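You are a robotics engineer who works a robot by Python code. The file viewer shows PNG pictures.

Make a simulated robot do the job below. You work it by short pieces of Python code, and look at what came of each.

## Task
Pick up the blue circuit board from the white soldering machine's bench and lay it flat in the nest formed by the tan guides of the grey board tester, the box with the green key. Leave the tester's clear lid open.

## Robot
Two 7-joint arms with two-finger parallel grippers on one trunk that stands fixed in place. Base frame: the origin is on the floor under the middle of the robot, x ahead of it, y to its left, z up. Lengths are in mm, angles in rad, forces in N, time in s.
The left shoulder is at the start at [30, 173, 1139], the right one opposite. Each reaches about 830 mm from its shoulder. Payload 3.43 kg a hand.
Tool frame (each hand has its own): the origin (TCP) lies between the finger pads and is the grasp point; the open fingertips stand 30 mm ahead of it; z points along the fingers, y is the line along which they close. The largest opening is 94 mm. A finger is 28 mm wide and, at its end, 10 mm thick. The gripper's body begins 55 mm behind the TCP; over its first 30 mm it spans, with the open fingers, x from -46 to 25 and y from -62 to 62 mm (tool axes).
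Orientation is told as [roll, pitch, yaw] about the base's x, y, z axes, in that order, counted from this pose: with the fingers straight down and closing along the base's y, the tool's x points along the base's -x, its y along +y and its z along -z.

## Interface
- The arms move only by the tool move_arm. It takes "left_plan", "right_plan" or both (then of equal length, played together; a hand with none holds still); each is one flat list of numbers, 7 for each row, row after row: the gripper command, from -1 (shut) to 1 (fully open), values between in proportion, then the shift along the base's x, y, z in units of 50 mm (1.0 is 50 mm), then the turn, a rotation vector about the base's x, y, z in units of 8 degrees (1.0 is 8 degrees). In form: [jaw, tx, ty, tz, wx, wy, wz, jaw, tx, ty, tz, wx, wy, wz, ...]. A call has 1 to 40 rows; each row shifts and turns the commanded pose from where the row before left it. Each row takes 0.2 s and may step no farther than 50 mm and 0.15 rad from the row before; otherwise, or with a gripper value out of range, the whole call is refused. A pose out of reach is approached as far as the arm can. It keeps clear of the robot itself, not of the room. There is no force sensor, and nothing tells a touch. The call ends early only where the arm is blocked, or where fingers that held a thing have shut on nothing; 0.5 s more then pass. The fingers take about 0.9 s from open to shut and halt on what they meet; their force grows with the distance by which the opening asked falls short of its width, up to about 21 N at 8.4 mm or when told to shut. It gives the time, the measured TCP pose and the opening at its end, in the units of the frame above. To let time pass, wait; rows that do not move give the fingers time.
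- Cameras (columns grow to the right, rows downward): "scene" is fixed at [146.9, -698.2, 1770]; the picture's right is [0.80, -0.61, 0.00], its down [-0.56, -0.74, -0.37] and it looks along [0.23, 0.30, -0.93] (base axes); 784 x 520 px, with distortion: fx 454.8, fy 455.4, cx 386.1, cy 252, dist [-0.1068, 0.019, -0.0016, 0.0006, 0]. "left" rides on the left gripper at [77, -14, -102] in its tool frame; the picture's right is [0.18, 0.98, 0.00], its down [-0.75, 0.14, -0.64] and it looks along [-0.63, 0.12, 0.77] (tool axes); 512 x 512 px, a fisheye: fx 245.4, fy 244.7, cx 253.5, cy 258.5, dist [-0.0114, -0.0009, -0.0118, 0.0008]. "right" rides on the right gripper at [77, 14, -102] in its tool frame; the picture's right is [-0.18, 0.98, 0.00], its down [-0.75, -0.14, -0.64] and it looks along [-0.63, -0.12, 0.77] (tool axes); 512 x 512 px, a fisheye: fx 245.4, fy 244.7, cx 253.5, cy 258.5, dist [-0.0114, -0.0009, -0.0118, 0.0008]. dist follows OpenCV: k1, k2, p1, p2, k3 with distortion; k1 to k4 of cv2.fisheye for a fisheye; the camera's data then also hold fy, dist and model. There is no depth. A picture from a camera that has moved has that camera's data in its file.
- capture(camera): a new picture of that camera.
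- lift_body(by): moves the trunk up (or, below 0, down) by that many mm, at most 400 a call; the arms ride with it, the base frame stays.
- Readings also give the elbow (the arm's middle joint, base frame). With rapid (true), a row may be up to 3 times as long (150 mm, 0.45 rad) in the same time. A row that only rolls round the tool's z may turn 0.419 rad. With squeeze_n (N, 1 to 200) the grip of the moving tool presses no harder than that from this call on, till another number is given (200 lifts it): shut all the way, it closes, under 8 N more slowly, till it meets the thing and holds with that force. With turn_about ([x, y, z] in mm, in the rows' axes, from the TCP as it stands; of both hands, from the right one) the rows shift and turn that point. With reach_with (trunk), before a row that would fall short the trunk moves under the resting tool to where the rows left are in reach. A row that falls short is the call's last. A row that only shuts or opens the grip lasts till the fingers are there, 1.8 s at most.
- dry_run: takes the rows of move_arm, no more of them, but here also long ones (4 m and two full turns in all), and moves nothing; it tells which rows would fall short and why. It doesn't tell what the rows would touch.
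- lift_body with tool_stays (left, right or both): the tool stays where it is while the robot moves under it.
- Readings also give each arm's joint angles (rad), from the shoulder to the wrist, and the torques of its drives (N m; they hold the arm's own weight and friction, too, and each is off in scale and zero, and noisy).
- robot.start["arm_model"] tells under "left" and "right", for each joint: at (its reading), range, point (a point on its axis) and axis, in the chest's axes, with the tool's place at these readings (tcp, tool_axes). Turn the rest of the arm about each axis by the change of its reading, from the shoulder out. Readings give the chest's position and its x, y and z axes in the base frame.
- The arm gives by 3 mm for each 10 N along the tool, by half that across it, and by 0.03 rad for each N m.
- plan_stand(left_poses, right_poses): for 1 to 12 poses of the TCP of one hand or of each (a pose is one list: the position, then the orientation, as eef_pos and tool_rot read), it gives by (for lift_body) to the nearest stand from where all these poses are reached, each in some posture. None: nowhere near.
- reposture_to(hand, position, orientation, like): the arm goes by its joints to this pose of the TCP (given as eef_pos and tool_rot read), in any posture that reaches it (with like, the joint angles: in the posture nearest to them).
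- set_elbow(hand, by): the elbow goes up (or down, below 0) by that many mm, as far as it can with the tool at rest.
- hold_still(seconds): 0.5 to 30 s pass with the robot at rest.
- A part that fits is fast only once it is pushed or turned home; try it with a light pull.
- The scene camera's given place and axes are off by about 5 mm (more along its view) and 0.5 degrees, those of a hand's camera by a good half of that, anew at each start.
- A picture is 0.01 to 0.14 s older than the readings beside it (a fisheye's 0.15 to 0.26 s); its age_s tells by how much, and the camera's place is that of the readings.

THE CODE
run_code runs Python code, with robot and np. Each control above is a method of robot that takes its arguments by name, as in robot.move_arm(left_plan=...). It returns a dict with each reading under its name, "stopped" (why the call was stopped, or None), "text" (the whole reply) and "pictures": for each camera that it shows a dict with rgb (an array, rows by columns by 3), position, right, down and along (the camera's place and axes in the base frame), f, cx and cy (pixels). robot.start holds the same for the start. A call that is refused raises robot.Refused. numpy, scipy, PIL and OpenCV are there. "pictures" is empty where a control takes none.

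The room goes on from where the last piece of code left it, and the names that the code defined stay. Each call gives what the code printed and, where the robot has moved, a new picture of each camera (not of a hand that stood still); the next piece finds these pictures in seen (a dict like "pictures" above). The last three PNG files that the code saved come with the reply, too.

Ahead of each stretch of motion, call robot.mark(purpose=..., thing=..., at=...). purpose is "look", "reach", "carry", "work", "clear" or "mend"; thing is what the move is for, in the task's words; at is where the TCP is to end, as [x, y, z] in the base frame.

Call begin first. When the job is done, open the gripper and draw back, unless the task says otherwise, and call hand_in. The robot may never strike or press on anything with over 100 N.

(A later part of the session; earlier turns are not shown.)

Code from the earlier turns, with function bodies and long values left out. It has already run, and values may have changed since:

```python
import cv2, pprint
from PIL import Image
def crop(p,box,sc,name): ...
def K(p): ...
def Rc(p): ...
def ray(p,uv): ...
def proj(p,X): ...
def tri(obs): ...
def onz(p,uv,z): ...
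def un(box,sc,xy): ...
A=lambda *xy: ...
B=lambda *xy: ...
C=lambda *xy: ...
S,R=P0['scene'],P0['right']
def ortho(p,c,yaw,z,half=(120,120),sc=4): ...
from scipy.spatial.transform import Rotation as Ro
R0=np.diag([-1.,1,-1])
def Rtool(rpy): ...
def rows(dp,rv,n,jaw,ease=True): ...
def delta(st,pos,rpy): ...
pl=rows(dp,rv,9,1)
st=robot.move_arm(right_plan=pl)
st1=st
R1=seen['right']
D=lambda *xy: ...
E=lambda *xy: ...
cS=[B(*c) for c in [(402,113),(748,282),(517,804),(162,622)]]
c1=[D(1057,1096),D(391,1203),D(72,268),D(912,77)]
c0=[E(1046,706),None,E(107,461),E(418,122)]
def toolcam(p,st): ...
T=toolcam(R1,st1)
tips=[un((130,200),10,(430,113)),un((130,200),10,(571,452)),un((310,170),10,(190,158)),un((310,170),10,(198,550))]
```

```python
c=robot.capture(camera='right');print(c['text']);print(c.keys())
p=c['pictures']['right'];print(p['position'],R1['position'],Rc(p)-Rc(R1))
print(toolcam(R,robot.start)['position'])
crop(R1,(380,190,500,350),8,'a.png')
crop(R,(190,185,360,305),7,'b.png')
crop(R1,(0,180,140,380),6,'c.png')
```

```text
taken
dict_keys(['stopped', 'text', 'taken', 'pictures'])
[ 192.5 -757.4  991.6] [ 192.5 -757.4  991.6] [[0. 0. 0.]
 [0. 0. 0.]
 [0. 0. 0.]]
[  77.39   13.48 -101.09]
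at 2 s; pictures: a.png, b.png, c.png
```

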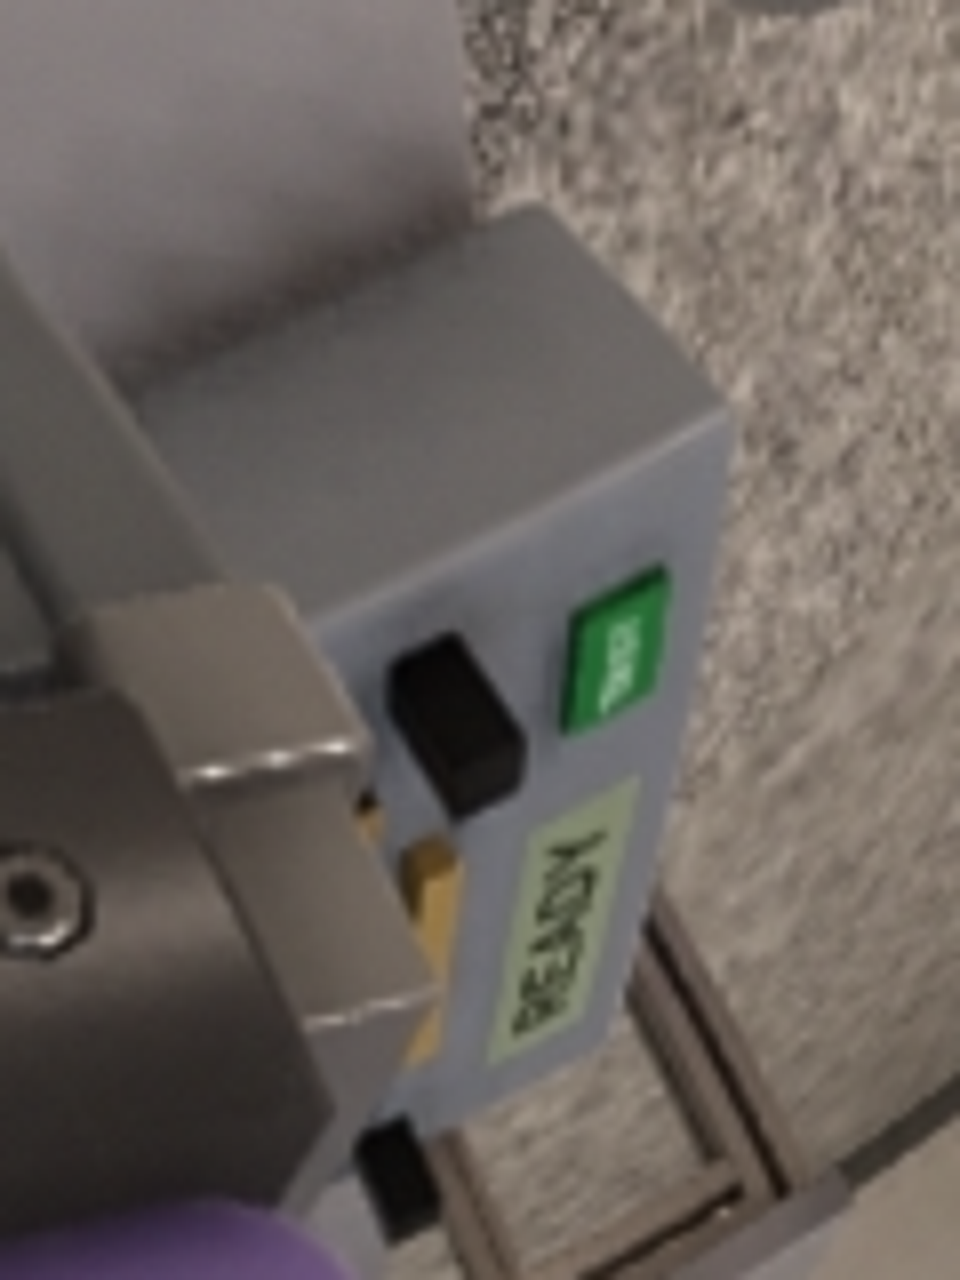

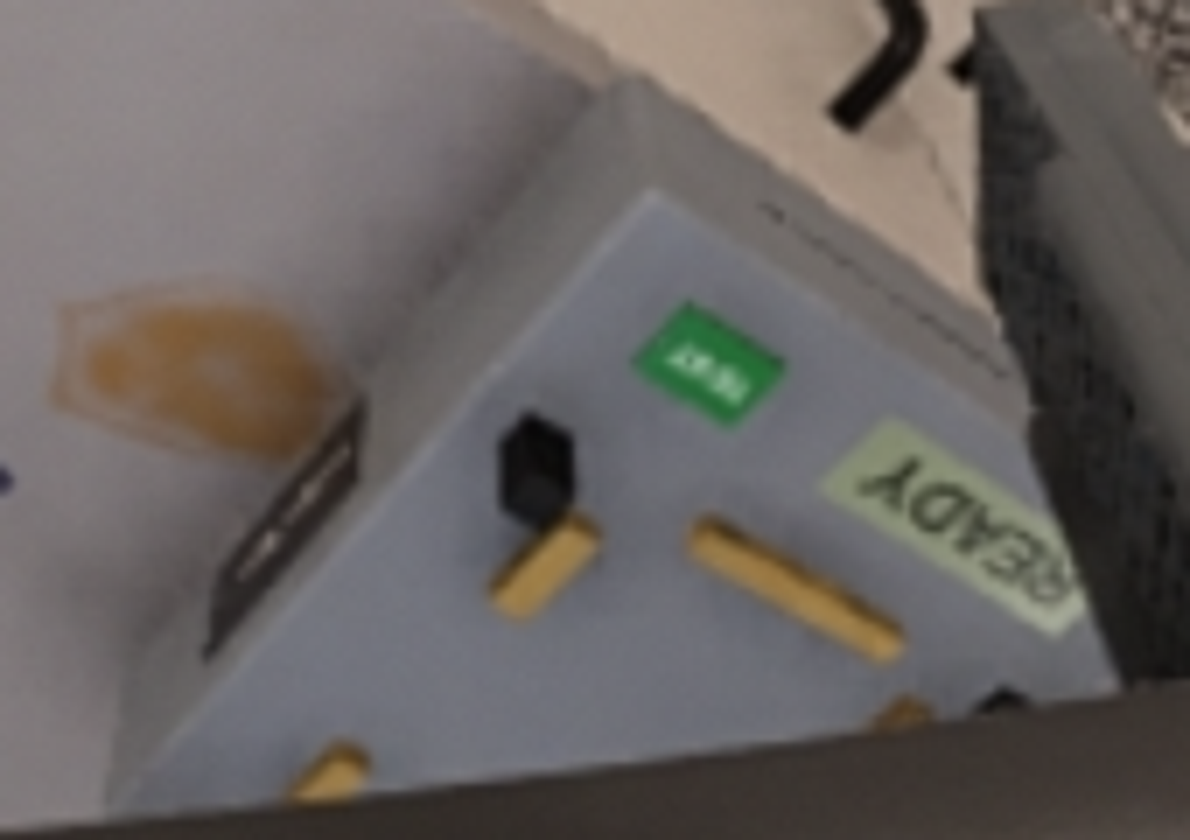

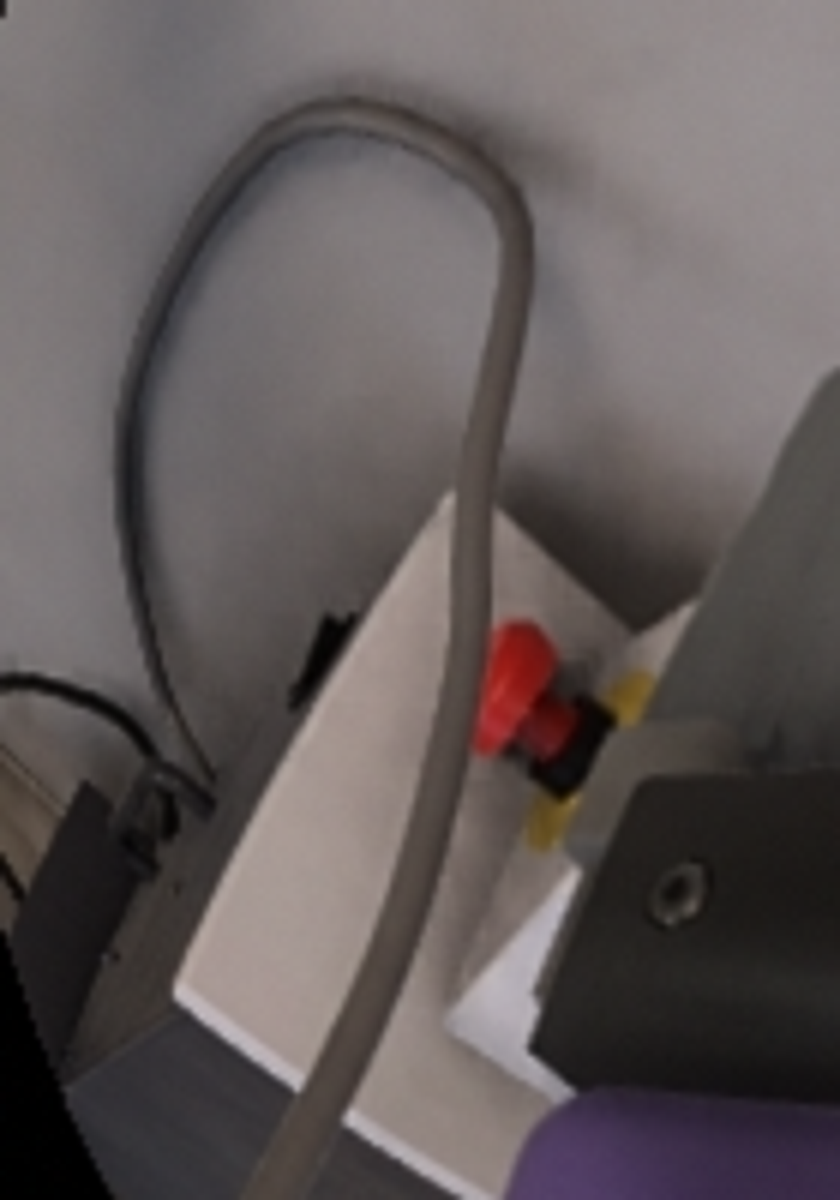

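```python
from scipy.optimize import least_squares
F=lambda *xy:un((380,190),8,xy); G=lambda *xy:un((190,185),7,xy)
views={'S':S,'R0':R,'R1':R1}
obs={}
def add(n,**k):
    obs.setdefault(n,{}).update({a:b for a,b in k.items() if b is not None})
for i in range(4): add('bc%d'%i,S=cS[i],R0=c0[i],R1=c1[i])
add('bh0',S=B(410,150),R0=E(988,703),R1=D(1007,1066))
add('bh1',S=B(711,297),R1=D(424,1160))
add('bh2',S=B(504,769),R0=E(147,467),R1=D(139,306))
add('bh3',S=B(199,611),R0=E(421,184),R1=D(863,144))
for i,(a,b) in enumerate([((375,345),(872,767)),((483,399),(636,808)),((590,456),(408,853)),((326,455),(833,551)),((433,510),(583,597)),((542,567),(344,647))]):
    add('bp%d'%i,S=B(*a),R1=D(*b))
for i,(a,b) in enumerate([((310,360),(960,676)),((295,391),(951,612)),((620,518),(289,802)),((607,550),(270,743))]):
    add('bw%d'%i,S=B(*a),R1=D(*b))
add('test',S=A(160,511),R0=G(709,369),R1=F(620,662))
add('ctop',S=A(86,602),R0=G(654,189),R1=F(731,406))
add('cbot',R0=G(632,70),R1=F(540,200))
add('rd0',S=A(146,401),R0=G(890,415),R1=F(641,772))
add('rd1',S=A(208,408),R0=G(817,486),R1=F(531,829))
add('rd2',S=A(240,198),R0=G(1057,640),R1=F(486,1069))
add('rd3',S=A(178,192),R1=F(579,1027))
add('stain',S=B(162,140),R0=G(58,303),R1=un((310,170),10,(100,535)))
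CT=np.array([77,14,-102.]); RCT=Rc(toolcam(R,{'right_tool_rot':[0,0,0],'right_eef_pos':[0,0,0]}))
def tcp_of(p):
    Rt=Rc(p)@RCT.T; return p['position']-Rt@CT,Rt
TC=dict(R);TC.update(position=CT,right=RCT[:,0],down=RCT[:,1],along=RCT[:,2])
def corr(p,e):
    q=dict(p);M=Rc(p);q['position']=p['position']+M@e[:3];M=M@Ro.from_rotvec(np.radians(e[3:6])).as_matrix()
    q['right'],q['down'],q['along']=M.T;return q
TIP=np.array([[14,-47,30],[-14,-47,30],[14,47,30],[-14,47,30.]])
def BA(wt=0,verbose=True,sh=(3,.3)):
    names=list(obs)
    X0=np.array([tri([(views[v],uv) for v,uv in obs[n].items()])[0] if n[0]!='b' else onz(views['R1'],obs[n]['R1'],785) for n in names])
    def res(x,det=False):
        X=x[13:].reshape(-1,3);r=[x[:3]/sh[0],x[3:6]/sh[1],x[6:9]/[5,5,8],x[9:12]/.5];dd={}
        for v,p in views.items():
            q=corr(p,x[6:12] if v[0]=='S' else x[:6]);ii=[i for i,n in enumerate(names) if v in obs[n]]
            if not ii: continue
            e=proj(q,X[ii])-np.array([obs[names[i]][v] for i in ii]);r.append(e.ravel()/.35);dd[v]={names[i]:e[k] for k,i in enumerate(ii)}
        r.append(np.array([(X[i,2]-x[12])/.1 for i,n in enumerate(names) if n[0]=='b']))
        e=proj(corr(TC,x[:6]),TIP)-np.array(tips);dd['tip']=dict(enumerate(e));r.append(e.ravel()*wt)
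        return dd if det else np.concatenate(r)
    o=least_squares(res,np.r_[np.zeros(12),785,X0.ravel()],loss='soft_l1',f_scale=2)
    x=o.x;sd=np.sqrt(np.diag(np.linalg.inv(o.jac.T@o.jac)));X=dict(zip(names,x[13:].reshape(-1,3)))
    print('hand',x[:6],'scene',x[6:12],'z',x[12],'+-',sd[12],'cost',o.cost)
    dd=res(x,True)
    print({v:round(float(np.sqrt(np.mean(np.square(list(e.values()))))),2) for v,e in dd.items()},[(v,n,e) for v in dd for n,e in dd[v].items() if np.abs(e).max()>.9])
    bc=np.array([X['bc%d'%i] for i in range(4)]);d=(bc[0]+bc[1]-bc[2]-bc[3])
    print('board',bc.mean(0),np.array([np.linalg.norm(bc[i]-bc[(i+1)%4]) for i in range(4)]),np.degrees(np.arctan2(d[1],d[0])))
    if verbose: print({n:X[n] for n in names if n[0]!='b'})
    return x,X
x,X=BA(0);x,X=BA(1)
print(tcp_of(R1),tcp_of(R))
```

```text
hand [-0.5  -0.1   1.55 -0.6   0.13  0.24] scene [-0.84 -2.44 -7.56  0.17  0.7  -0.43] z 781.0289663463876 +- 3.3421443923156873 cost 185.653252212131
{'S': 1.33, 'R0': 1.07, 'R1': 2.0, 'tip': 1.94} [('S', 'stain', array([ 9.29, -0.25])), ('R0', 'stain', array([0.16, 5.17])), ('R1', 'stain', array([  0.36, -14.37])), ('tip', 0, array([ 3.72, -0.19])), ('tip', 1, array([3.89, 0.46]))]
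board [ 285.36 -744.16  781.02] [ 91.13 131.74  90.56 131.16] 25.71726160365252
{'test': array([ 274.27, -498.58,  845.55]), 'ctop': array([ 234.76, -505.34,  838.83]), 'cbot': array([ 234.94, -503.85,  786.28]), 'rd0': array([ 294.13, -462.01,  842.6 ]), 'rd1': array([ 310.62, -478.  ,  841.99]), 'rd2': array([ 368.07, -421.5 ,  843.12]), 'rd3': array([ 351.76, -405.73,  843.82]), 'stain': array([ 293.93, -655.98,  763.19])}
hand [ 0.64 -0.43  4.98 -0.44  0.15  0.22] scene [-0.41 -2.25 -2.68  0.18  0.68 -0.43] z 778.1546647469384 +- 1.253523563873934 cost 188.5793694093348
{'S': 1.33, 'R0': 1.08, 'R1': 2.0, 'tip': 0.73} [('S', 'stain', array([ 9.26, -0.24])), ('R0', 'stain', array([0.17, 5.18])), ('R1', 'stain', array([  0.36, -14.34])), ('tip', 1, array([0.93, 1.44])), ('tip', 2, array([-0.38, -1.02]))]
board [ 286.19 -742.7   778.15] [ 90.96 131.43  90.49 130.88] 25.762754399525285
{'test': array([ 275.16, -497.59,  842.62]), 'ctop': array([ 235.72, -504.37,  836.03]), 'cbot': array([ 235.77, -502.84,  783.53]), 'rd0': array([ 294.97, -461.07,  839.61]), 'rd1': array([ 311.43, -477.01,  838.96]), 'rd2': array([ 368.78, -420.55,  839.87]), 'rd3': array([ 352.51, -404.73,  840.5 ]), 'stain': array([ 294.7 , -654.63,  760.33])}
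(array([ 267.68, -736.8 ,  889.37]), array([[-0.9 , -0.43, -0.  ],
       [-0.43,  0.9 , -0.  ],
       [ 0.  ,  0.  , -1.  ]])) (array([ 147.4, -527.7, 1019.4]), array([[-1.,  0.,  0.],
       [-0.,  1., -0.],
       [ 0.,  0., -1.]]))
at 2 s; pictures: none, as the robot has not moved
```

```python
del obs['stain']
x,X=BA(0);x,X=BA(1)
print(st1['right_eef_pos'],tcp_of(R1)[0])
def fk(st):
    m=robot.start['arm_model']['right'];q=np.array(st['right_joint angles'])-m['at']
    p=np.array(m['tcp'],float);Rm=np.array(m['tool_axes']).T
    for i in range(6,-1,-1):
        a=np.array(m['axis'][i]);Q=Ro.from_rotvec(a/np.linalg.norm(a)*q[i]).as_matrix();o=np.array(m['point'][i])
        p=o+Q@(p-o);Rm=Q@Rm
    Ca=np.array(st['chest axes']).T
    return Ca@p+st['chest position'],Ro.from_matrix(Ca@Rm@R0).as_euler('xyz')
print(fk(st1),fk(robot.start))
```

```text
hand [-0.56 -0.65  1.22 -0.58  0.07  0.22] scene [ 0.66 -3.11 -8.    0.1   0.6  -0.4 ] z 780.863938699367 +- 3.34379976070375 cost 30.960515657529886
{'S': 0.23, 'R0': 0.37, 'R1': 0.18, 'tip': 2.22} [('tip', 0, array([4.2 , 0.85])), ('tip', 1, array([4.35, 1.37]))]
board [ 284.7  -744.65  780.86] [ 91.16 131.77  90.6  131.12] 25.70854661504853
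{'test': array([ 273.76, -498.84,  845.04]), 'ctop': array([ 234.22, -505.57,  838.31]), 'cbot': array([ 234.39, -504.14,  785.73]), 'rd0': array([ 293.64, -462.24,  842.03]), 'rd1': array([ 310.14, -478.26,  841.44]), 'rd2': array([ 367.64, -421.73,  842.49]), 'rd3': array([ 351.34, -405.96,  843.23])}
hand [ 0.75 -0.36  4.95 -0.4   0.1   0.22] scene [ 1.22 -2.98 -2.46  0.12  0.58 -0.39] z 778.3565240528967 +- 1.2557917376982488 cost 34.18786912817514
{'S': 0.23, 'R0': 0.38, 'R1': 0.19, 'tip': 0.75} [('tip', 1, array([0.97, 1.47])), ('tip', 2, array([-0.41, -1.02]))]
board [ 286.   -742.78  778.35] [ 90.89 131.32  90.44 130.73] 25.74700888658431
{'test': array([ 275.16, -497.7 ,  842.52]), 'ctop': array([ 235.73, -504.45,  835.93]), 'cbot': array([ 235.77, -502.96,  783.44]), 'rd0': array([ 294.98, -461.19,  839.45]), 'rd1': array([ 311.43, -477.15,  838.81]), 'rd2': array([ 368.79, -420.71,  839.65]), 'rd3': array([ 352.54, -404.9 ,  840.33])}
[269.4, -736.6, 889.3] [ 267.68 -736.8   889.37]
(array([ 268.76, -735.46,  889.27]), array([0.  , 0.  , 0.45])) (array([ 147.42, -525.32, 1020.06]), array([-0., -0., -0.]))
at 2 s; pictures: none, as the robot has not moved
```

```python
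print(robot.dry_run(right_plan=rows([17,-7,-60],[0,0,0],3,1)+rows([0,0,-28],[0,0,0],2,1))['text'])
print(robot.plan_stand(right_poses=[[285,-744,803,0,0,.449],[385,-531,865,0,0,-.8],[385,-531,930,0,0,-.8]])['text'])
m=robot.start['arm_model']['right'];Pn=np.array(m['point'])
print(np.linalg.norm(Pn[3]-Pn[1]),np.linalg.norm(Pn[5]-Pn[3]),np.linalg.norm(np.array([285,-744,805+205])-[30,-172,1139]),np.linalg.norm(np.array([268,-737,889+205])-[30,-172,1139]))
```

```text
right hand would fall short: row 2, 3, 5 (row 2: the arm is stretched; short by 6.0 mm and 0.0 rad; the last pose is in reach with the trunk moved by -100.0 mm; with reach_with the robot looks for a place from which the rows are in reach)
by: None
324.3967478258683 299.6878042229947 639.4137940332536 614.730835406847
at 2 s; pictures: scene
```

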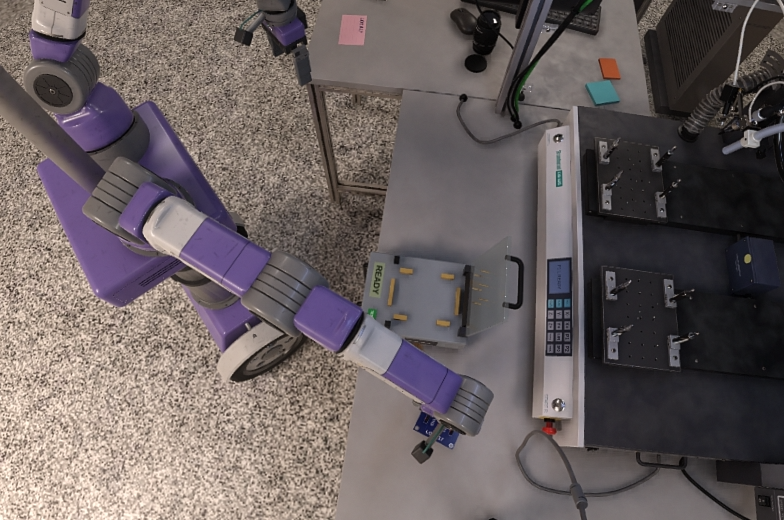

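```python
x,X=BA(0,False)
cv={v:corr(p,x[6:12] if v[0]=='S' else x[:6]) for v,p in views.items()}
print(tri([(cv['S'],B(283,110)),(cv['R0'],G(50,402)),(cv['R1'],un((310,170),10,(98,535)))]))
print(tri([(cv['S'],B(162,142)),(cv['R0'],G(58,301))]))
print('pink',tri([(cv['S'],(352,30)),(cv['R0'],(484,307))]))
ims=[]
for z in (770,775,780):
    r=[ortho(cv[v],(285,-630),0,z,(45,45),4) for v in ('S','R0','R1')]
    ims.append(np.hstack(r))
im=np.vstack(ims).copy();im[::40]=(im[::40]*.7);im[:,::40]=im[:,::40]*.7
Image.fromarray(im).save('a.png')
r=[]
for v in ('S','R0','R1'):
    o=ortho(cv[v],(285,-744),.449,781,(110,90),2).astype(float);m=np.median(o.reshape(-1,3),0)
    r.append(np.clip((cv2.GaussianBlur(o,(0,0),1)-m)*5+128,0,255).astype(np.uint8))
Image.fromarray(np.hstack(r)).save('b.png')
```

```text
hand [-0.56 -0.65  1.22 -0.58  0.07  0.22] scene [ 0.66 -3.11 -8.    0.1   0.6  -0.4 ] z 780.863938699367 +- 3.34379976070375 cost 30.960515657529886
{'S': 0.23, 'R0': 0.37, 'R1': 0.18, 'tip': 2.22} [('tip', 0, array([4.2 , 0.85])), ('tip', 1, array([4.35, 1.37]))]
board [ 284.7  -744.65  780.86] [ 91.16 131.77  90.6  131.12] 25.70854661504853
(array([ 301.54, -657.83,  779.64]), [np.float64(0.6715656605949427), np.float64(0.9942518898960514), np.float64(0.35817119389391944)])
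(array([ 273.67, -646.41,  778.01]), [np.float64(1.0401672233917598), np.float64(1.0401672233918002)])
pink (array([751.69, 248.58, 789.19]), [np.float64(1.6054557529203417), np.float64(1.6054557529202944)])
at 2 s; pictures: a.png, b.png
```

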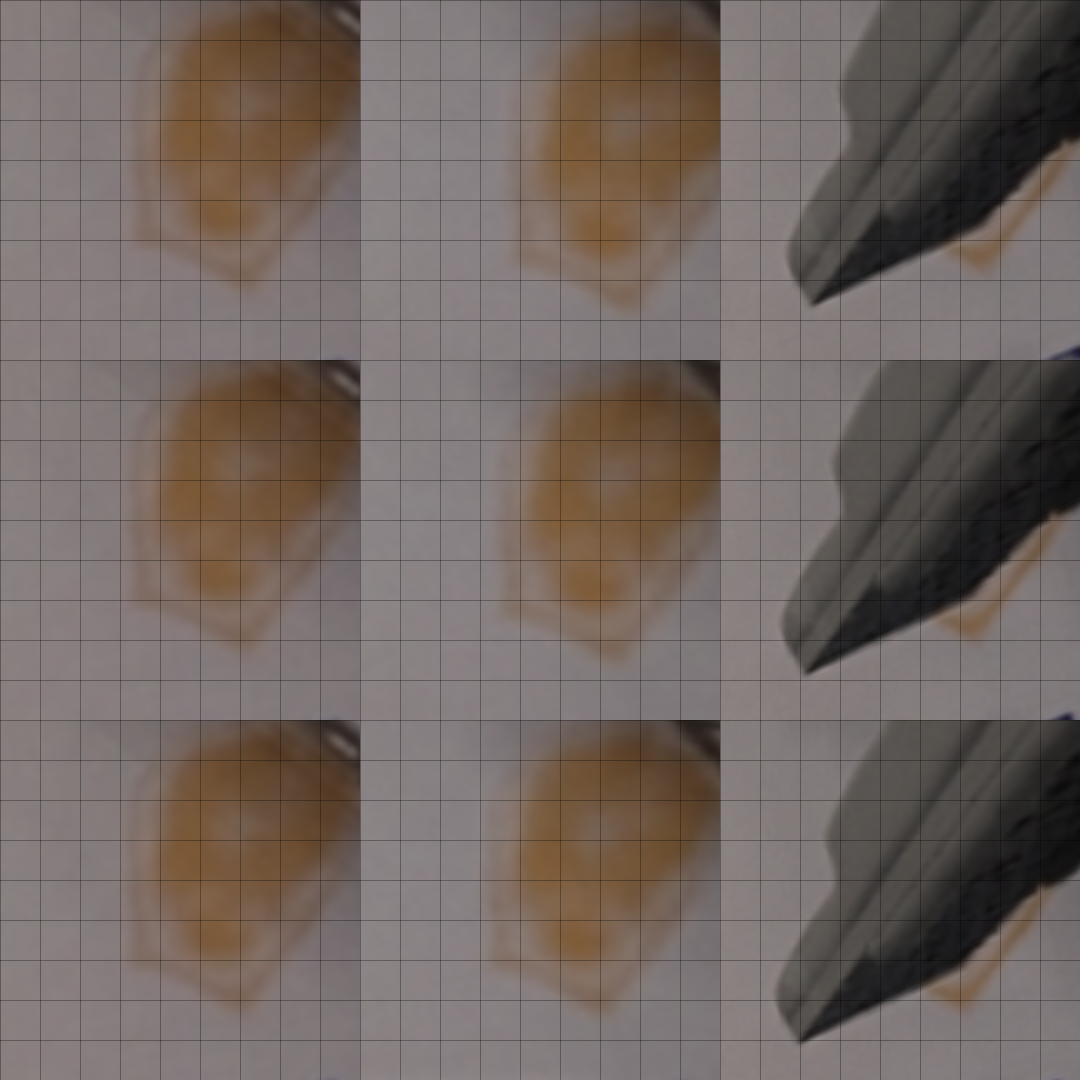

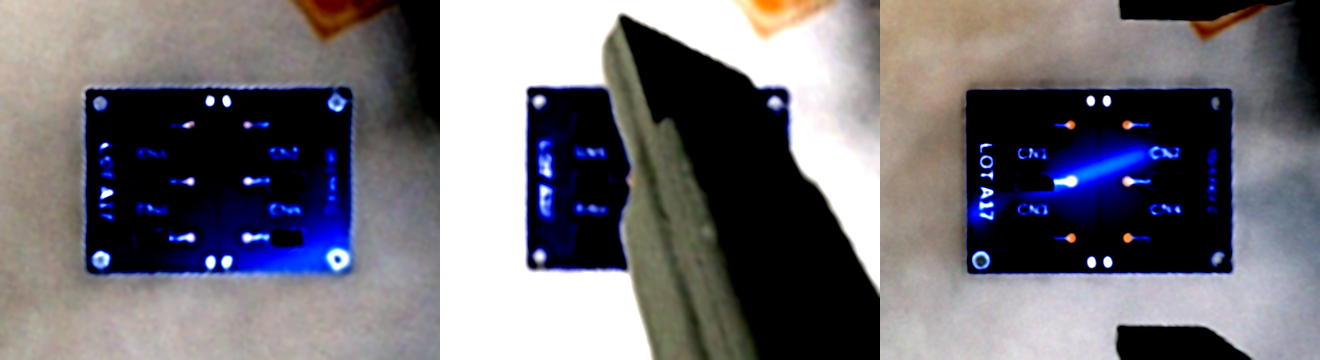

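```python
v=np.array([-np.sin(.449),np.cos(.449),0]);u=np.array([np.cos(.449),np.sin(.449),0])
for d in (0,1,2,3,4,6,8,12,16):
    P=np.array([285,-744,809])+d*v
    print(d,np.hypot(P[0]-30,P[1]+173.4).round(1),robot.plan_stand(right_poses=[list(P)+[0,0,.449]])['text'])
for d in (0,3,6,9,12,15):
    print(d,robot.dry_run(right_plan=rows(np.array([17,-7,-80])+(d-6)*v,[0,0,0],1,1))['text'])
```

```text
0 625.0 by: None
1 624.0 by: None
2 623.0 by: None
3 622.0 by: None
4 621.0 by: None
6 619.0 by: None
8 617.0 by: None
12 613.0 by: None
16 609.0 by: None
0 right hand would fall short: row 1 (row 1: the arm is stretched; short by 42.0 mm and 0.0 rad; no clear posture reaches the last pose from here; it does with the tool turned by [-0.471, -0.227, 0.0] rad about the base axes; with reach_with the robot looks for a place from which the rows are in reach)
3 right hand would fall short: row 1 (row 1: the arm is stretched; short by 42.0 mm and 0.0 rad; no clear posture reaches the last pose from here; it does with the tool turned by [-0.471, -0.227, 0.0] rad about the base axes; with reach_with the robot looks for a place from which the rows are in reach)
6 right hand would fall short: row 1 (row 1: the arm is stretched; short by 37.0 mm and 0.0 rad; the last pose is in reach with the trunk moved by -100.0 mm; with reach_with the robot looks for a place from which the rows are in reach)
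9 right hand would fall short: row 1 (row 1: the arm is stretched; short by 29.0 mm and 0.0 rad; the last pose is in reach with the trunk moved by -100.0 mm; with reach_with the robot looks for a place from which the rows are in reach)
12 right hand would fall short: row 1 (row 1: the arm is stretched; short by 18.0 mm and 0.0 rad; the last pose is in reach with the trunk moved by -50.0 mm; with reach_with the robot looks for a place from which the rows are in reach)
15 right hand would fall short: row 1 (row 1: the arm is stretched; short by 9.0 mm and 0.0 rad; the last pose is in reach with the trunk moved by -50.0 mm; with reach_with the robot looks for a place from which the rows are in reach)
at 2 s; pictures: scene
```

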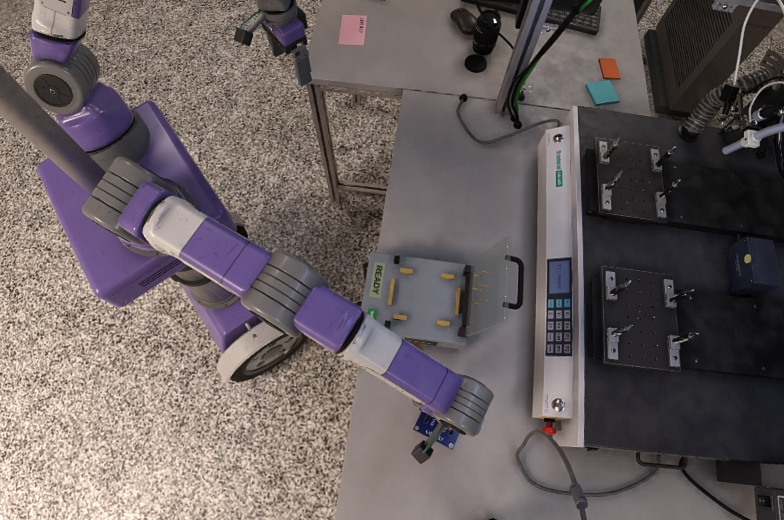

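```python
robot.mark(purpose='reach',thing='blue circuit board',at=[284,-741,830])
st=robot.lift_body(by=-120,tool_stays='right');print(st['text']);st2=st
```

```text
t: 4.5
left_eef_pos: [428.1, -5.2, 952.1]
left_tool_rot: [0.0, 0.001, -0.001]
left_grip_width: 94.3
left_joint angles: [-0.485, 0.6, 0.01, 1.721, -0.368, 1.023, 0.721]
left_joint torques: [-1.52, -12.43, 2.48, -5.05, -0.07, -0.18, 0.25]
left_elbow: [216.0, 166.0, 1284.1]
right_eef_pos: [269.7, -736.7, 889.6]
right_tool_rot: [-0.005, 0.004, 0.446]
right_grip_width: 93.6
right_joint angles: [1.098, 0.864, -0.096, 0.552, -0.072, 1.405, -1.595]
right_joint torques: [-3.37, -19.69, 0.17, -6.02, -0.08, -0.03, 0.03]
right_elbow: [149.5, -462.8, 1107.6]
trunk travel left (down, up): [-136.0, 274.0]
chest position: [0.7, 0.9, 1019.2]
chest axes: [[1.0, 0.0, -0.0001], [0.0, 1.0, 0.0001], [0.0001, -0.0001, 1.0]]
at 5 s; pictures: scene, left
```

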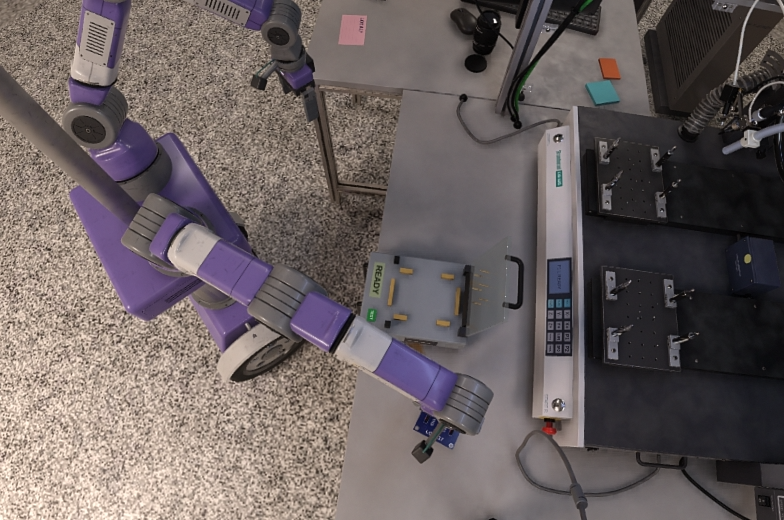

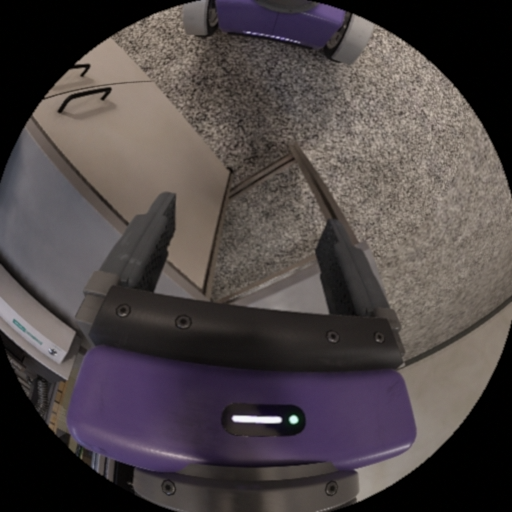

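```python
R2=robot.capture(camera='right')['pictures']['right']
np.set_printoptions(precision=4,suppress=True)
def pose_of(p):
    t,Rt=tcp_of(p);return t,Ro.from_matrix(Rt@R0).as_euler('xyz')
print(pose_of(R1),pose_of(R2),fk(st2))
def track(ref,refuv,new,z,half=6,sc=4):
    # match an orthorectified patch round a point; return its pixel in the new view
    Xp=onz(ref,refuv,z)
    a=ortho(ref,Xp,0,z,(half,half),sc).astype(np.float32);m=5
    b=ortho(new,Xp,0,z,(half+m,half+m),sc).astype(np.float32)
    r=cv2.matchTemplate(b,a,cv2.TM_CCOEFF_NORMED);j,i=np.unravel_index(r.argmax(),r.shape)
    if min(i,j)==0 or max(i,j)==r.shape[0]-1: return None,0
    f=lambda l,c,h:(l-h)/(2*(l-2*c+h))
    di=i+f(*r[j,i-1:i+2])-m*sc;dj=j+f(*r[j-1:j+2,i])-m*sc
    return proj(new,Xp+[di/sc,-dj/sc,0])[0],r.max()
for n in obs:
    if n[0]=='b':
        uv,q=track(corr(R1,x[:6]),obs[n]['R1'],corr(R2,x[:6]),781);print(n,uv-obs[n]['R1'],q,onz(corr(R2,x[:6]),uv,781)-onz(corr(R1,x[:6]),obs[n]['R1'],781))
print(robot.dry_run(right_plan=rows([14,-4.5,-62],[0,0,0],4,1))['text'])
```

```text
(array([ 267.6843, -736.7991,  889.3654]), array([0.001 , 0.0029, 0.4466])) (array([ 268.3507, -737.3866,  889.2634]), array([-0.0028,  0.0049,  0.4473])) (array([ 269.9281, -735.6284,  889.7117]), array([-0.0025,  0.003 ,  0.4471]))
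bc0 [ 1.433  -0.3126] 0.9742532 [-0.4277  0.1733  0.    ]
bc1 [ 1.6686 -1.1971] 0.9866066 [-1.4922  0.5434  0.    ]
bc2 [ 3.189  -1.4047] 0.9808058 [-0.9437  1.5452  0.    ]
bc3 [ 2.8286 -0.3307] 0.99017125 [-0.3396  1.0071  0.    ]
bh0 [ 1.5889 -0.4356] 0.9575159 [-0.5707  0.2841  0.    ]
bh1 [ 1.6689 -1.2072] 0.972255 [-1.4387  0.4852  0.    ]
bh2 [ 3.0222 -1.3437] 0.9713994 [-0.9145  1.3754  0.    ]
bh3 [ 2.748  -0.3715] 0.97765654 [-0.3334  0.9646  0.    ]
bp0 [ 2.0281 -0.6578] 0.9829867 [-0.6451  0.5424  0.    ]
bp1 [ 2.218  -0.8383] 0.975912 [-0.803   0.7734  0.    ]
bp2 [ 2.1103 -1.2383] 0.98749965 [-1.1596  0.7353  0.    ]
bp3 [ 2.3608 -0.6291] 0.9885308 [-0.5663  0.7581  0.    ]
bp4 [ 2.392  -0.9239] 0.9847261 [-0.7599  0.8179  0.    ]
bp5 [ 2.5584 -1.3074] 0.992113 [-1.1083  1.0469  0.    ]
bw0 [ 2.2163 -0.4667] 0.99173135 [-0.4972  0.7082  0.    ]
bw1 [ 2.1704 -0.4867] 0.98951864 [-0.47    0.6352  0.    ]
bw2 [ 2.286  -1.3989] 0.99158865 [-1.279   0.9246  0.    ]
bw3 [ 2.3529 -1.4179] 0.99377614 [-1.2442  0.9576  0.    ]
every row is in reach
at 5 s; pictures: scene
```

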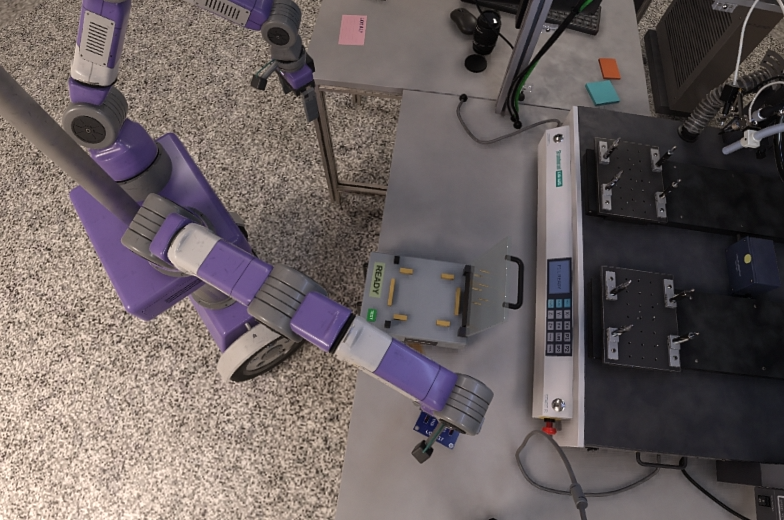

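```python
robot.mark(purpose='reach',thing='blue circuit board',at=[283,-741,826])
st=robot.move_arm(right_plan=rows([14,-4.5,-63],[0,0,0],5,1));print(st['text']);st3=st
```

```text
t: 5.9
left_eef_pos: [430.3, -4.1, 951.3]
left_tool_rot: [0.0, 0.001, -0.001]
left_grip_width: 94.3
left_joint angles: [-0.483, 0.602, 0.01, 1.723, -0.37, 1.019, 0.721]
left_joint torques: [-1.46, -12.53, 2.76, -5.42, 0.0, -0.09, 0.25]
left_elbow: [216.0, 166.0, 1284.1]
right_eef_pos: [282.1, -740.3, 827.3]
right_tool_rot: [-0.003, 0.004, 0.446]
right_grip_width: 93.6
right_joint angles: [1.101, 1.011, -0.093, 0.461, -0.07, 1.351, -1.581]
right_joint torques: [-3.59, -20.48, 0.07, -5.99, -0.02, -0.02, -0.03]
right_elbow: [157.2, -467.7, 1061.9]
right joints allow a turn about the tool's z of: [4.712, -1.396]
trunk travel left (down, up): [-136.0, 274.0]
chest position: [0.7, 0.8, 1019.6]
chest axes: [[1.0, 0.0, -0.0001], [0.0, 1.0, 0.0002], [0.0001, -0.0002, 1.0]]
at 6 s; pictures: scene, right
```

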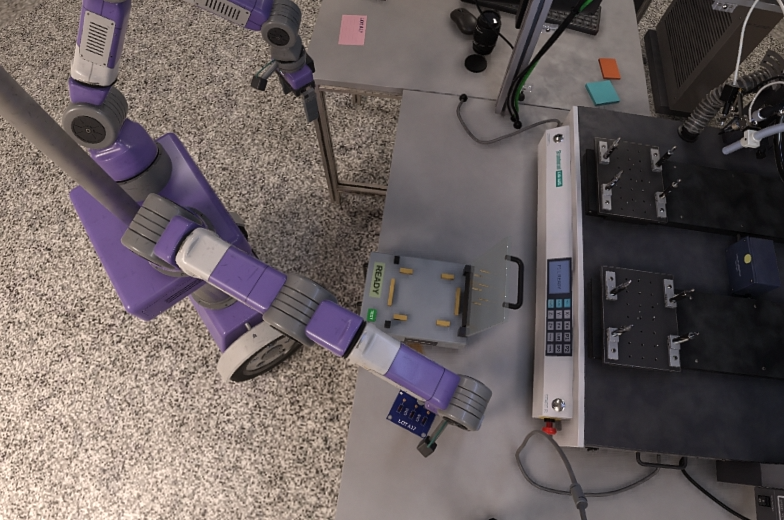

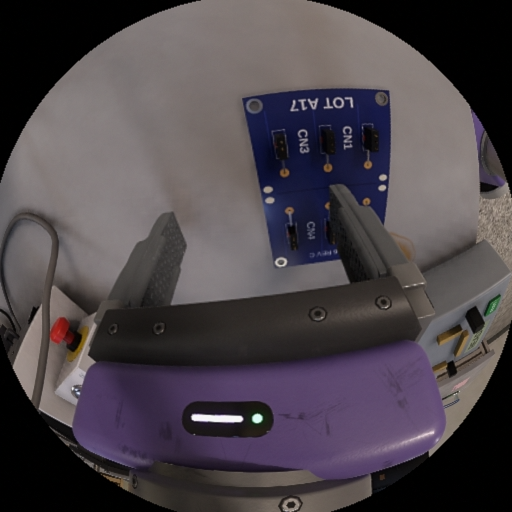

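```python
np.set_printoptions(precision=2,suppress=True)
R3a=seen['right'];S3=seen['scene']
R3=robot.capture(camera='right')['pictures']['right']
print(np.abs(R3['rgb'].astype(int)-R3a['rgb'])[80:270,240:395].mean(),pose_of(R3))
crop(R3,(235,80,400,275),7,'a.png')
crop(R3,(385,215,512,390),7,'b.png')
crop(S3,(360,360,500,470),8,'c.png')
```

```text
7.6385285795132996 (array([ 282.26, -741.34,  827.08]), array([-0.  ,  0.  ,  0.45]))
at 6 s; pictures: a.png, b.png, c.png
```

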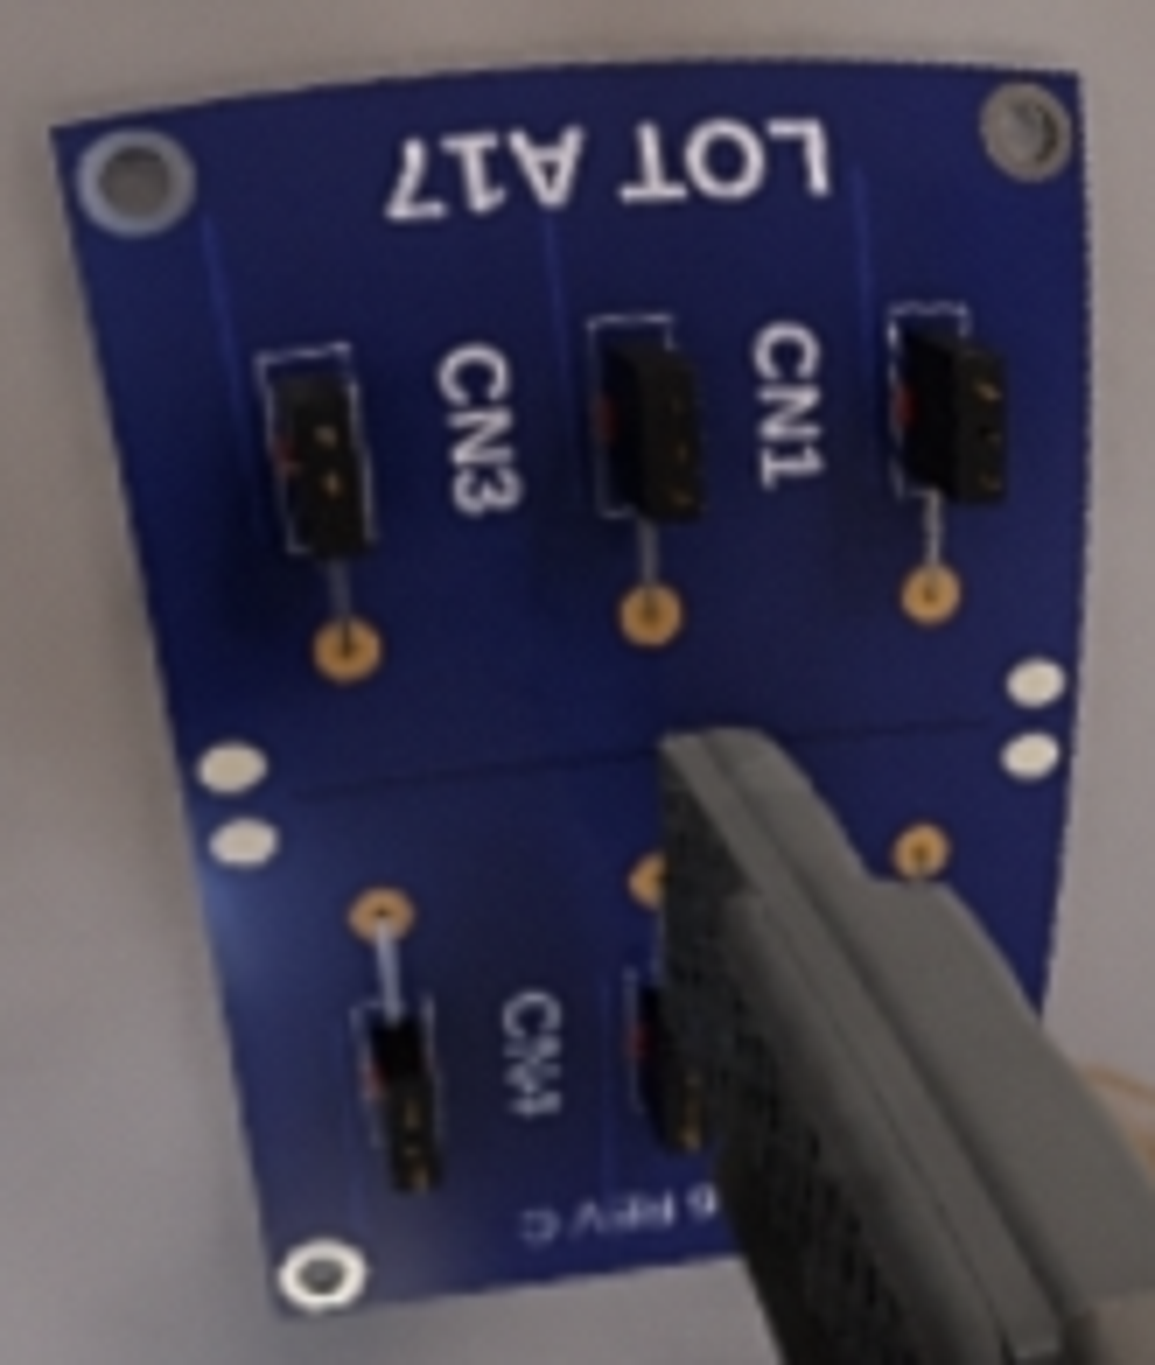

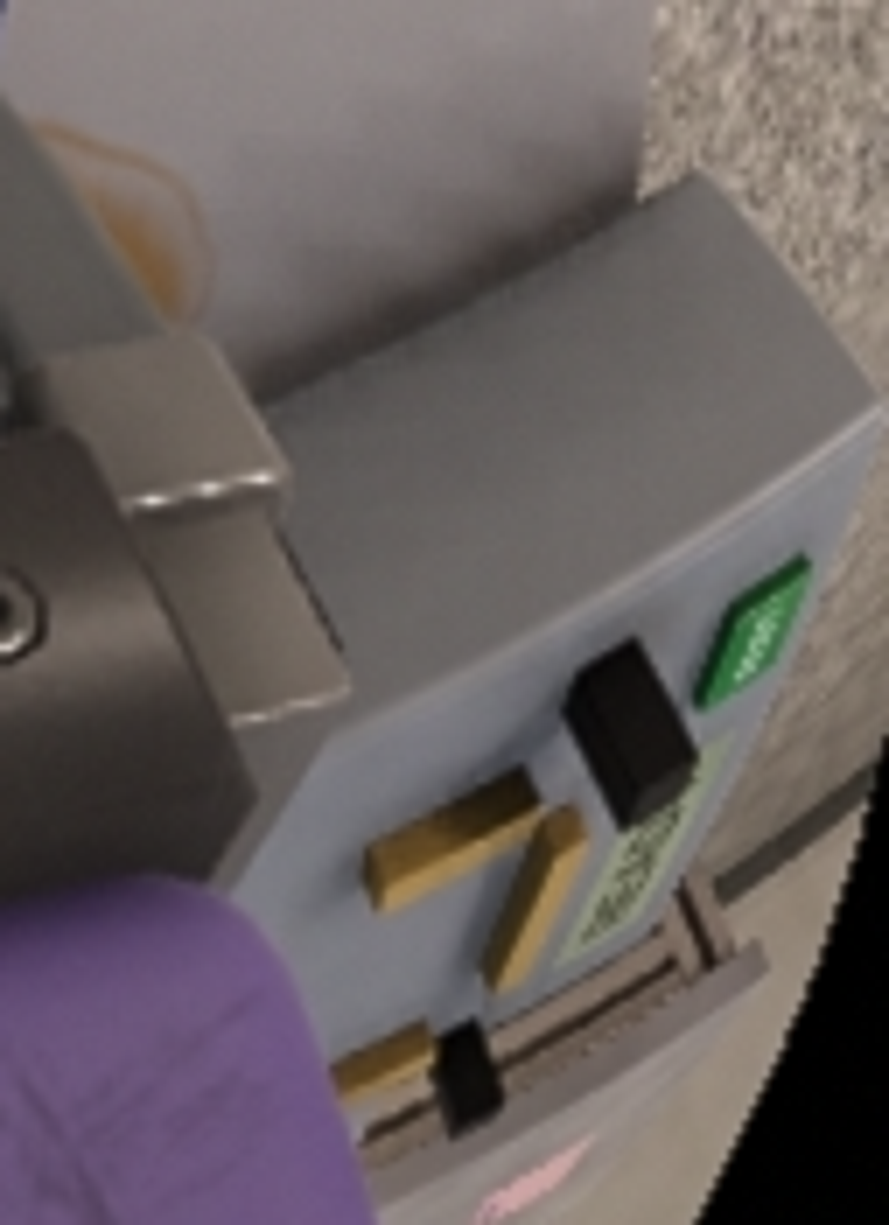

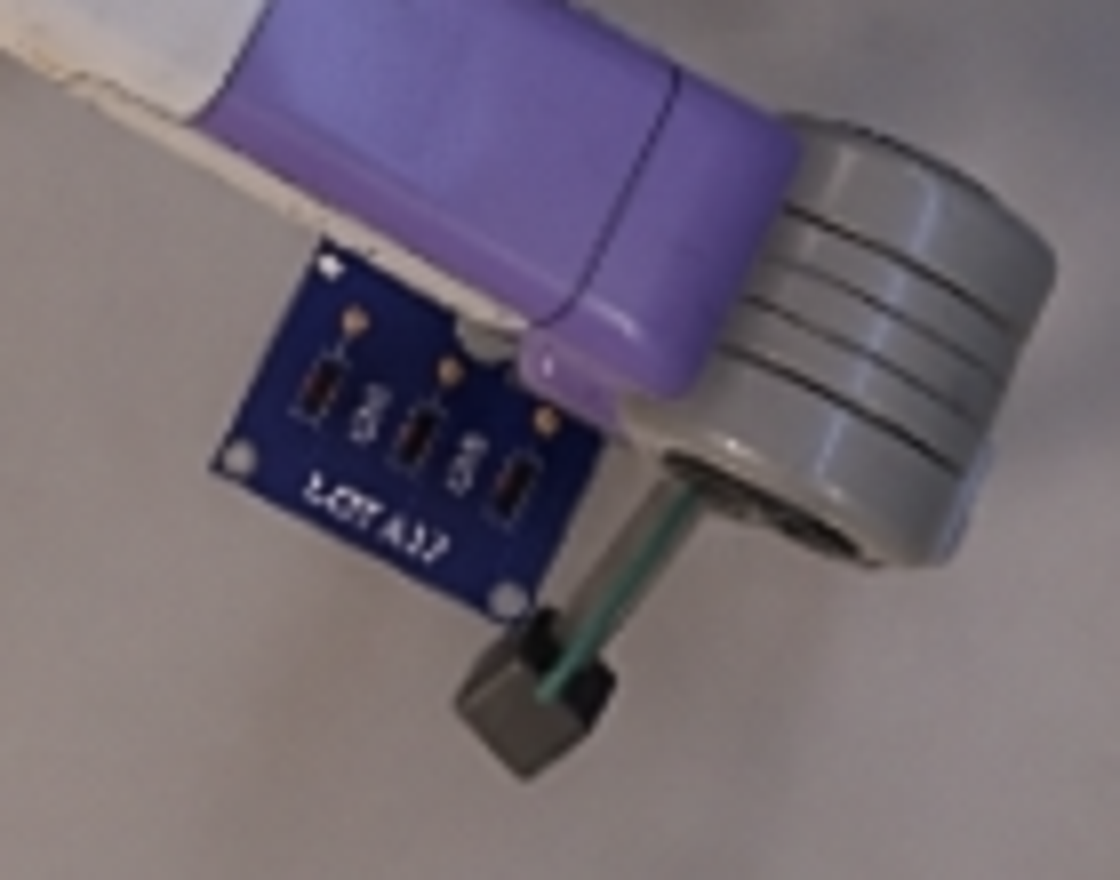

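```python
H=lambda *xy:un((235,80),7,xy); I=lambda *xy:un((385,215),7,xy); J=lambda *xy:un((360,360),8,xy)
views.update(R2=R2,R3=R3,S3=S3)
for n in list(obs):
    if n[0]=='b':
        uv,q=track(corr(R1,x[:6]),obs[n]['R1'],corr(R2,x[:6]),781);add(n,R2=uv)
for n,c in dict(bc1=(273,1321),bc2=(49,125),bc3=(1078,73),bh1=(322,1274),bh2=(136,182),bh3=(1025,132),bp0=(921,852),bp2=(381,913),bp3=(930,594),bp4=(650,615),bp5=(347,650),bw0=(1030,755),bw1=(1035,683),bw2=(243,841),bw3=(231,766)).items(): add(n,R3=H(*c))
for n,c in dict(bc3=(209,467),bh3=(239,458),bh2=(508,601),bp3=(355,321),bp4=(451,371),bp5=(547,420)).items(): add(n,S3=J(*c))
add('test',R3=I(760,641));add('cbot',R3=I(698,170));add('ctop',R3=I(884,405));add('rd0',R3=I(731,730));add('rd2',R3=I(553,965));add('rd3',R3=I(637,925))
bpose={'S':0,'R0':0,'R1':0,'R2':0,'R3':1,'S3':1}
def bmodel(m):
    L,W,hx,hy,px,py,wx,wy=m;o={}
    for i,(a,b) in enumerate([(1,1),(1,-1),(-1,-1),(-1,1)]): o['bc%d'%i]=(a*L/2,b*W/2,0);o['bh%d'%i]=(a*hx,b*hy,0)
    for i in range(6): o['bp%d'%i]=(px if i<3 else -px,py*(1-i%3),0)
    for i,(a,b) in enumerate([(1,1),(-1,1),(1,-1),(-1,-1)]): o['bw%d'%i]=(a*wx,b*wy,0)
    return {k:np.array(v,float) for k,v in o.items()}
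def Rz(a): return Ro.from_euler('z',a).as_matrix()
def jig(p,e):
    t,Rt=tcp_of(p);Q=Ro.from_rotvec(e[3:]).as_matrix();q=dict(p);q['position']=t+e[:3]+Q@(p['position']-t)
    q['right'],q['down'],q['along']=(Q@Rc(p)).T;return q
def BA2(wt=0,size=None,nb=2):
    names=[n for n in obs if n[0]!='b' and len(obs[n])>1];hv=[v for v in views if v[0]=='R']
    X0=np.array([tri([(views[v],uv) for v,uv in obs[n].items()])[0] for n in names])
    i1=21+3*nb;i2=i1+6*len(hv)
    def cams(x):
        ej=dict(zip(hv,x[i1:i2].reshape(-1,6)))
        return {v:corr(p,x[6:12]) if v[0]=='S' else corr(jig(p,ej[v]*[1,1,1,.001,.001,.001]),x[:6]) for v,p in views.items()}
    def res(x,det=False):
        X=dict(zip(names,x[i2:].reshape(-1,3)));M=bmodel(x[13:21]);bp=x[21:i1].reshape(-1,3)
        r=[x[:3]/[3,3,4.5],x[3:6]/.3,x[6:9]/[5,5,8],x[9:12]/.5,(x[i1:i2].reshape(-1,6)/[.6,.6,.6,2,2,2]).ravel()];dd={}
        for v,q in cams(x).items():
            nn=[n for n in obs if v in obs[n] and (n in X or n in M)]
            if not nn: continue
            Pw=[X[n] if n in X else Rz(bp[bpose[v],2])@M[n]+[bp[bpose[v],0],bp[bpose[v],1],x[12]] for n in nn]
            e=proj(q,Pw)-np.array([obs[n][v] for n in nn]);w=np.array([.25 if n in M else .5 for n in nn])
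            r.append((e/w[:,None]).ravel());dd[v]=dict(zip(nn,e))
        e=proj(corr(TC,x[:6]),TIP)-np.array(tips);dd['tip']=dict(enumerate(e));r.append(e.ravel()*wt)
        if size: r.append((x[13:15]-size)/.2)
        return dd if det else np.concatenate(r)
    x0=np.r_[np.zeros(12),780,130,90,58,39,15,28,4,40,np.array(([[285,-744,.449]]+[[245,-700,.4]]*5)[:nb]).ravel(),np.zeros(6*len(hv)),X0.ravel()]
    o=least_squares(res,x0,loss='soft_l1',f_scale=2,x_scale='jac');x=o.x;sd=np.sqrt(np.diag(np.linalg.inv(o.jac.T@o.jac)))
    print('hand',x[:6],'scene',x[6:12],'z %.1f +- %.1f cost %.1f'%(x[12],sd[12],o.cost));dd=res(x,True)
    print({v:round(float(np.sqrt(np.mean(np.square(list(e.values()))))),2) for v,e in dd.items()},[(v,n,e) for v in dd for n,e in dd[v].items() if np.abs(e).max()>.9])
    print('model',x[13:21],'poses',x[21:i1].reshape(-1,3)*[1,1,57.296]);print('jig',x[i1:i2].reshape(-1,6)[-1])
    return x,dict(zip(names,x[i2:].reshape(-1,3))),cams(x)
for wt,size in((0,None),(1,None),(1,(130,90))):
    x,X,cv=BA2(wt,size);print(X,'\n')
```

```text
hand [ 1.8  -0.12  2.71 -0.09 -0.    0.02] scene [ 1.84 -3.2  -5.15  0.08  0.45 -0.41] z 779.1 +- 3.6 cost 61.8
{'S': 0.25, 'R0': 0.31, 'R1': 0.2, 'R2': 0.12, 'R3': 0.24, 'S3': 0.2, 'tip': 1.7} [('S', 'ctop', array([-0.98, -0.69])), ('tip', 0, array([0.5 , 1.48])), ('tip', 1, array([0.87, 2.33])), ('tip', 2, array([-2.57,  1.08])), ('tip', 3, array([-2.22,  1.33]))]
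model [130.91  90.69  59.17  39.19  13.89  28.2    4.02  40.27] poses [[ 284.04 -743.02   25.97]
 [ 252.77 -693.24   25.  ]]
jig [-1.99  2.94 -0.49 -0.52  1.36 -5.03]
{'test': array([ 272.73, -497.14,  843.18]), 'ctop': array([ 233.46, -504.14,  837.2 ]), 'cbot': array([ 233.59, -502.69,  784.45]), 'rd0': array([ 293.55, -460.43,  839.41]), 'rd1': array([ 309.72, -476.38,  838.76]), 'rd2': array([ 366.69, -419.39,  838.76]), 'rd3': array([ 350.48, -404.27,  840.54])} 

hand [ 1.03  0.4   5.3  -0.09  0.08 -0.08] scene [ 2.55 -2.92 -2.14  0.09  0.47 -0.54] z 777.8 +- 1.2 cost 63.6
{'S': 0.24, 'R0': 0.31, 'R1': 0.2, 'R2': 0.12, 'R3': 0.24, 'S3': 0.2, 'tip': 0.6} [('S', 'ctop', array([-0.95, -0.68])), ('R0', 'rd2', array([ 0.17, -0.91])), ('tip', 1, array([0.6 , 1.27]))]
model [130.71  90.56  59.08  39.13  13.87  28.16   4.01  40.21] poses [[ 286.08 -743.09   26.1 ]
 [ 254.74 -693.43   25.12]]
jig [-1.98  2.94 -0.4  -0.48  1.37 -5.09]
{'test': array([ 274.24, -497.62,  841.79]), 'ctop': array([ 235.04, -504.71,  835.82]), 'cbot': array([ 235.17, -503.25,  783.15]), 'rd0': array([ 294.95, -460.91,  838.03]), 'rd1': array([ 311.13, -476.8 ,  837.38]), 'rd2': array([ 367.89, -419.75,  837.37]), 'rd3': array([ 351.67, -404.71,  839.15])} 

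hand [ 1.06  0.38  5.44 -0.11  0.08 -0.06] scene [ 3.1  -2.3   0.73  0.07  0.45 -0.51] z 778.7 +- 1.0 cost 64.7
{'S': 0.25, 'R0': 0.31, 'R1': 0.2, 'R2': 0.12, 'R3': 0.24, 'S3': 0.2, 'tip': 0.61} [('S', 'ctop', array([-0.99, -0.73])), ('R0', 'rd2', array([ 0.1 , -0.93])), ('tip', 1, array([0.52, 1.26])), ('tip', 2, array([-0.32, -0.91]))]
model [130.06  90.08  58.8   38.94  13.81  28.02   3.99  40.01] poses [[ 285.66 -742.88   26.08]
 [ 254.45 -693.41   25.09]]
jig [-2.16  3.22 -0.17 -0.4   1.4  -5.32]
{'test': array([ 274.06, -498.16,  842.23]), 'ctop': array([ 234.99, -505.21,  836.27]), 'cbot': array([ 235.12, -503.73,  783.77]), 'rd0': array([ 294.72, -461.58,  838.51]), 'rd1': array([ 310.85, -477.43,  837.86]), 'rd2': array([ 367.41, -420.61,  837.9 ]), 'rd3': array([ 351.18, -405.81,  839.73])}
at 6 s; pictures: none, as the robot has not moved
```

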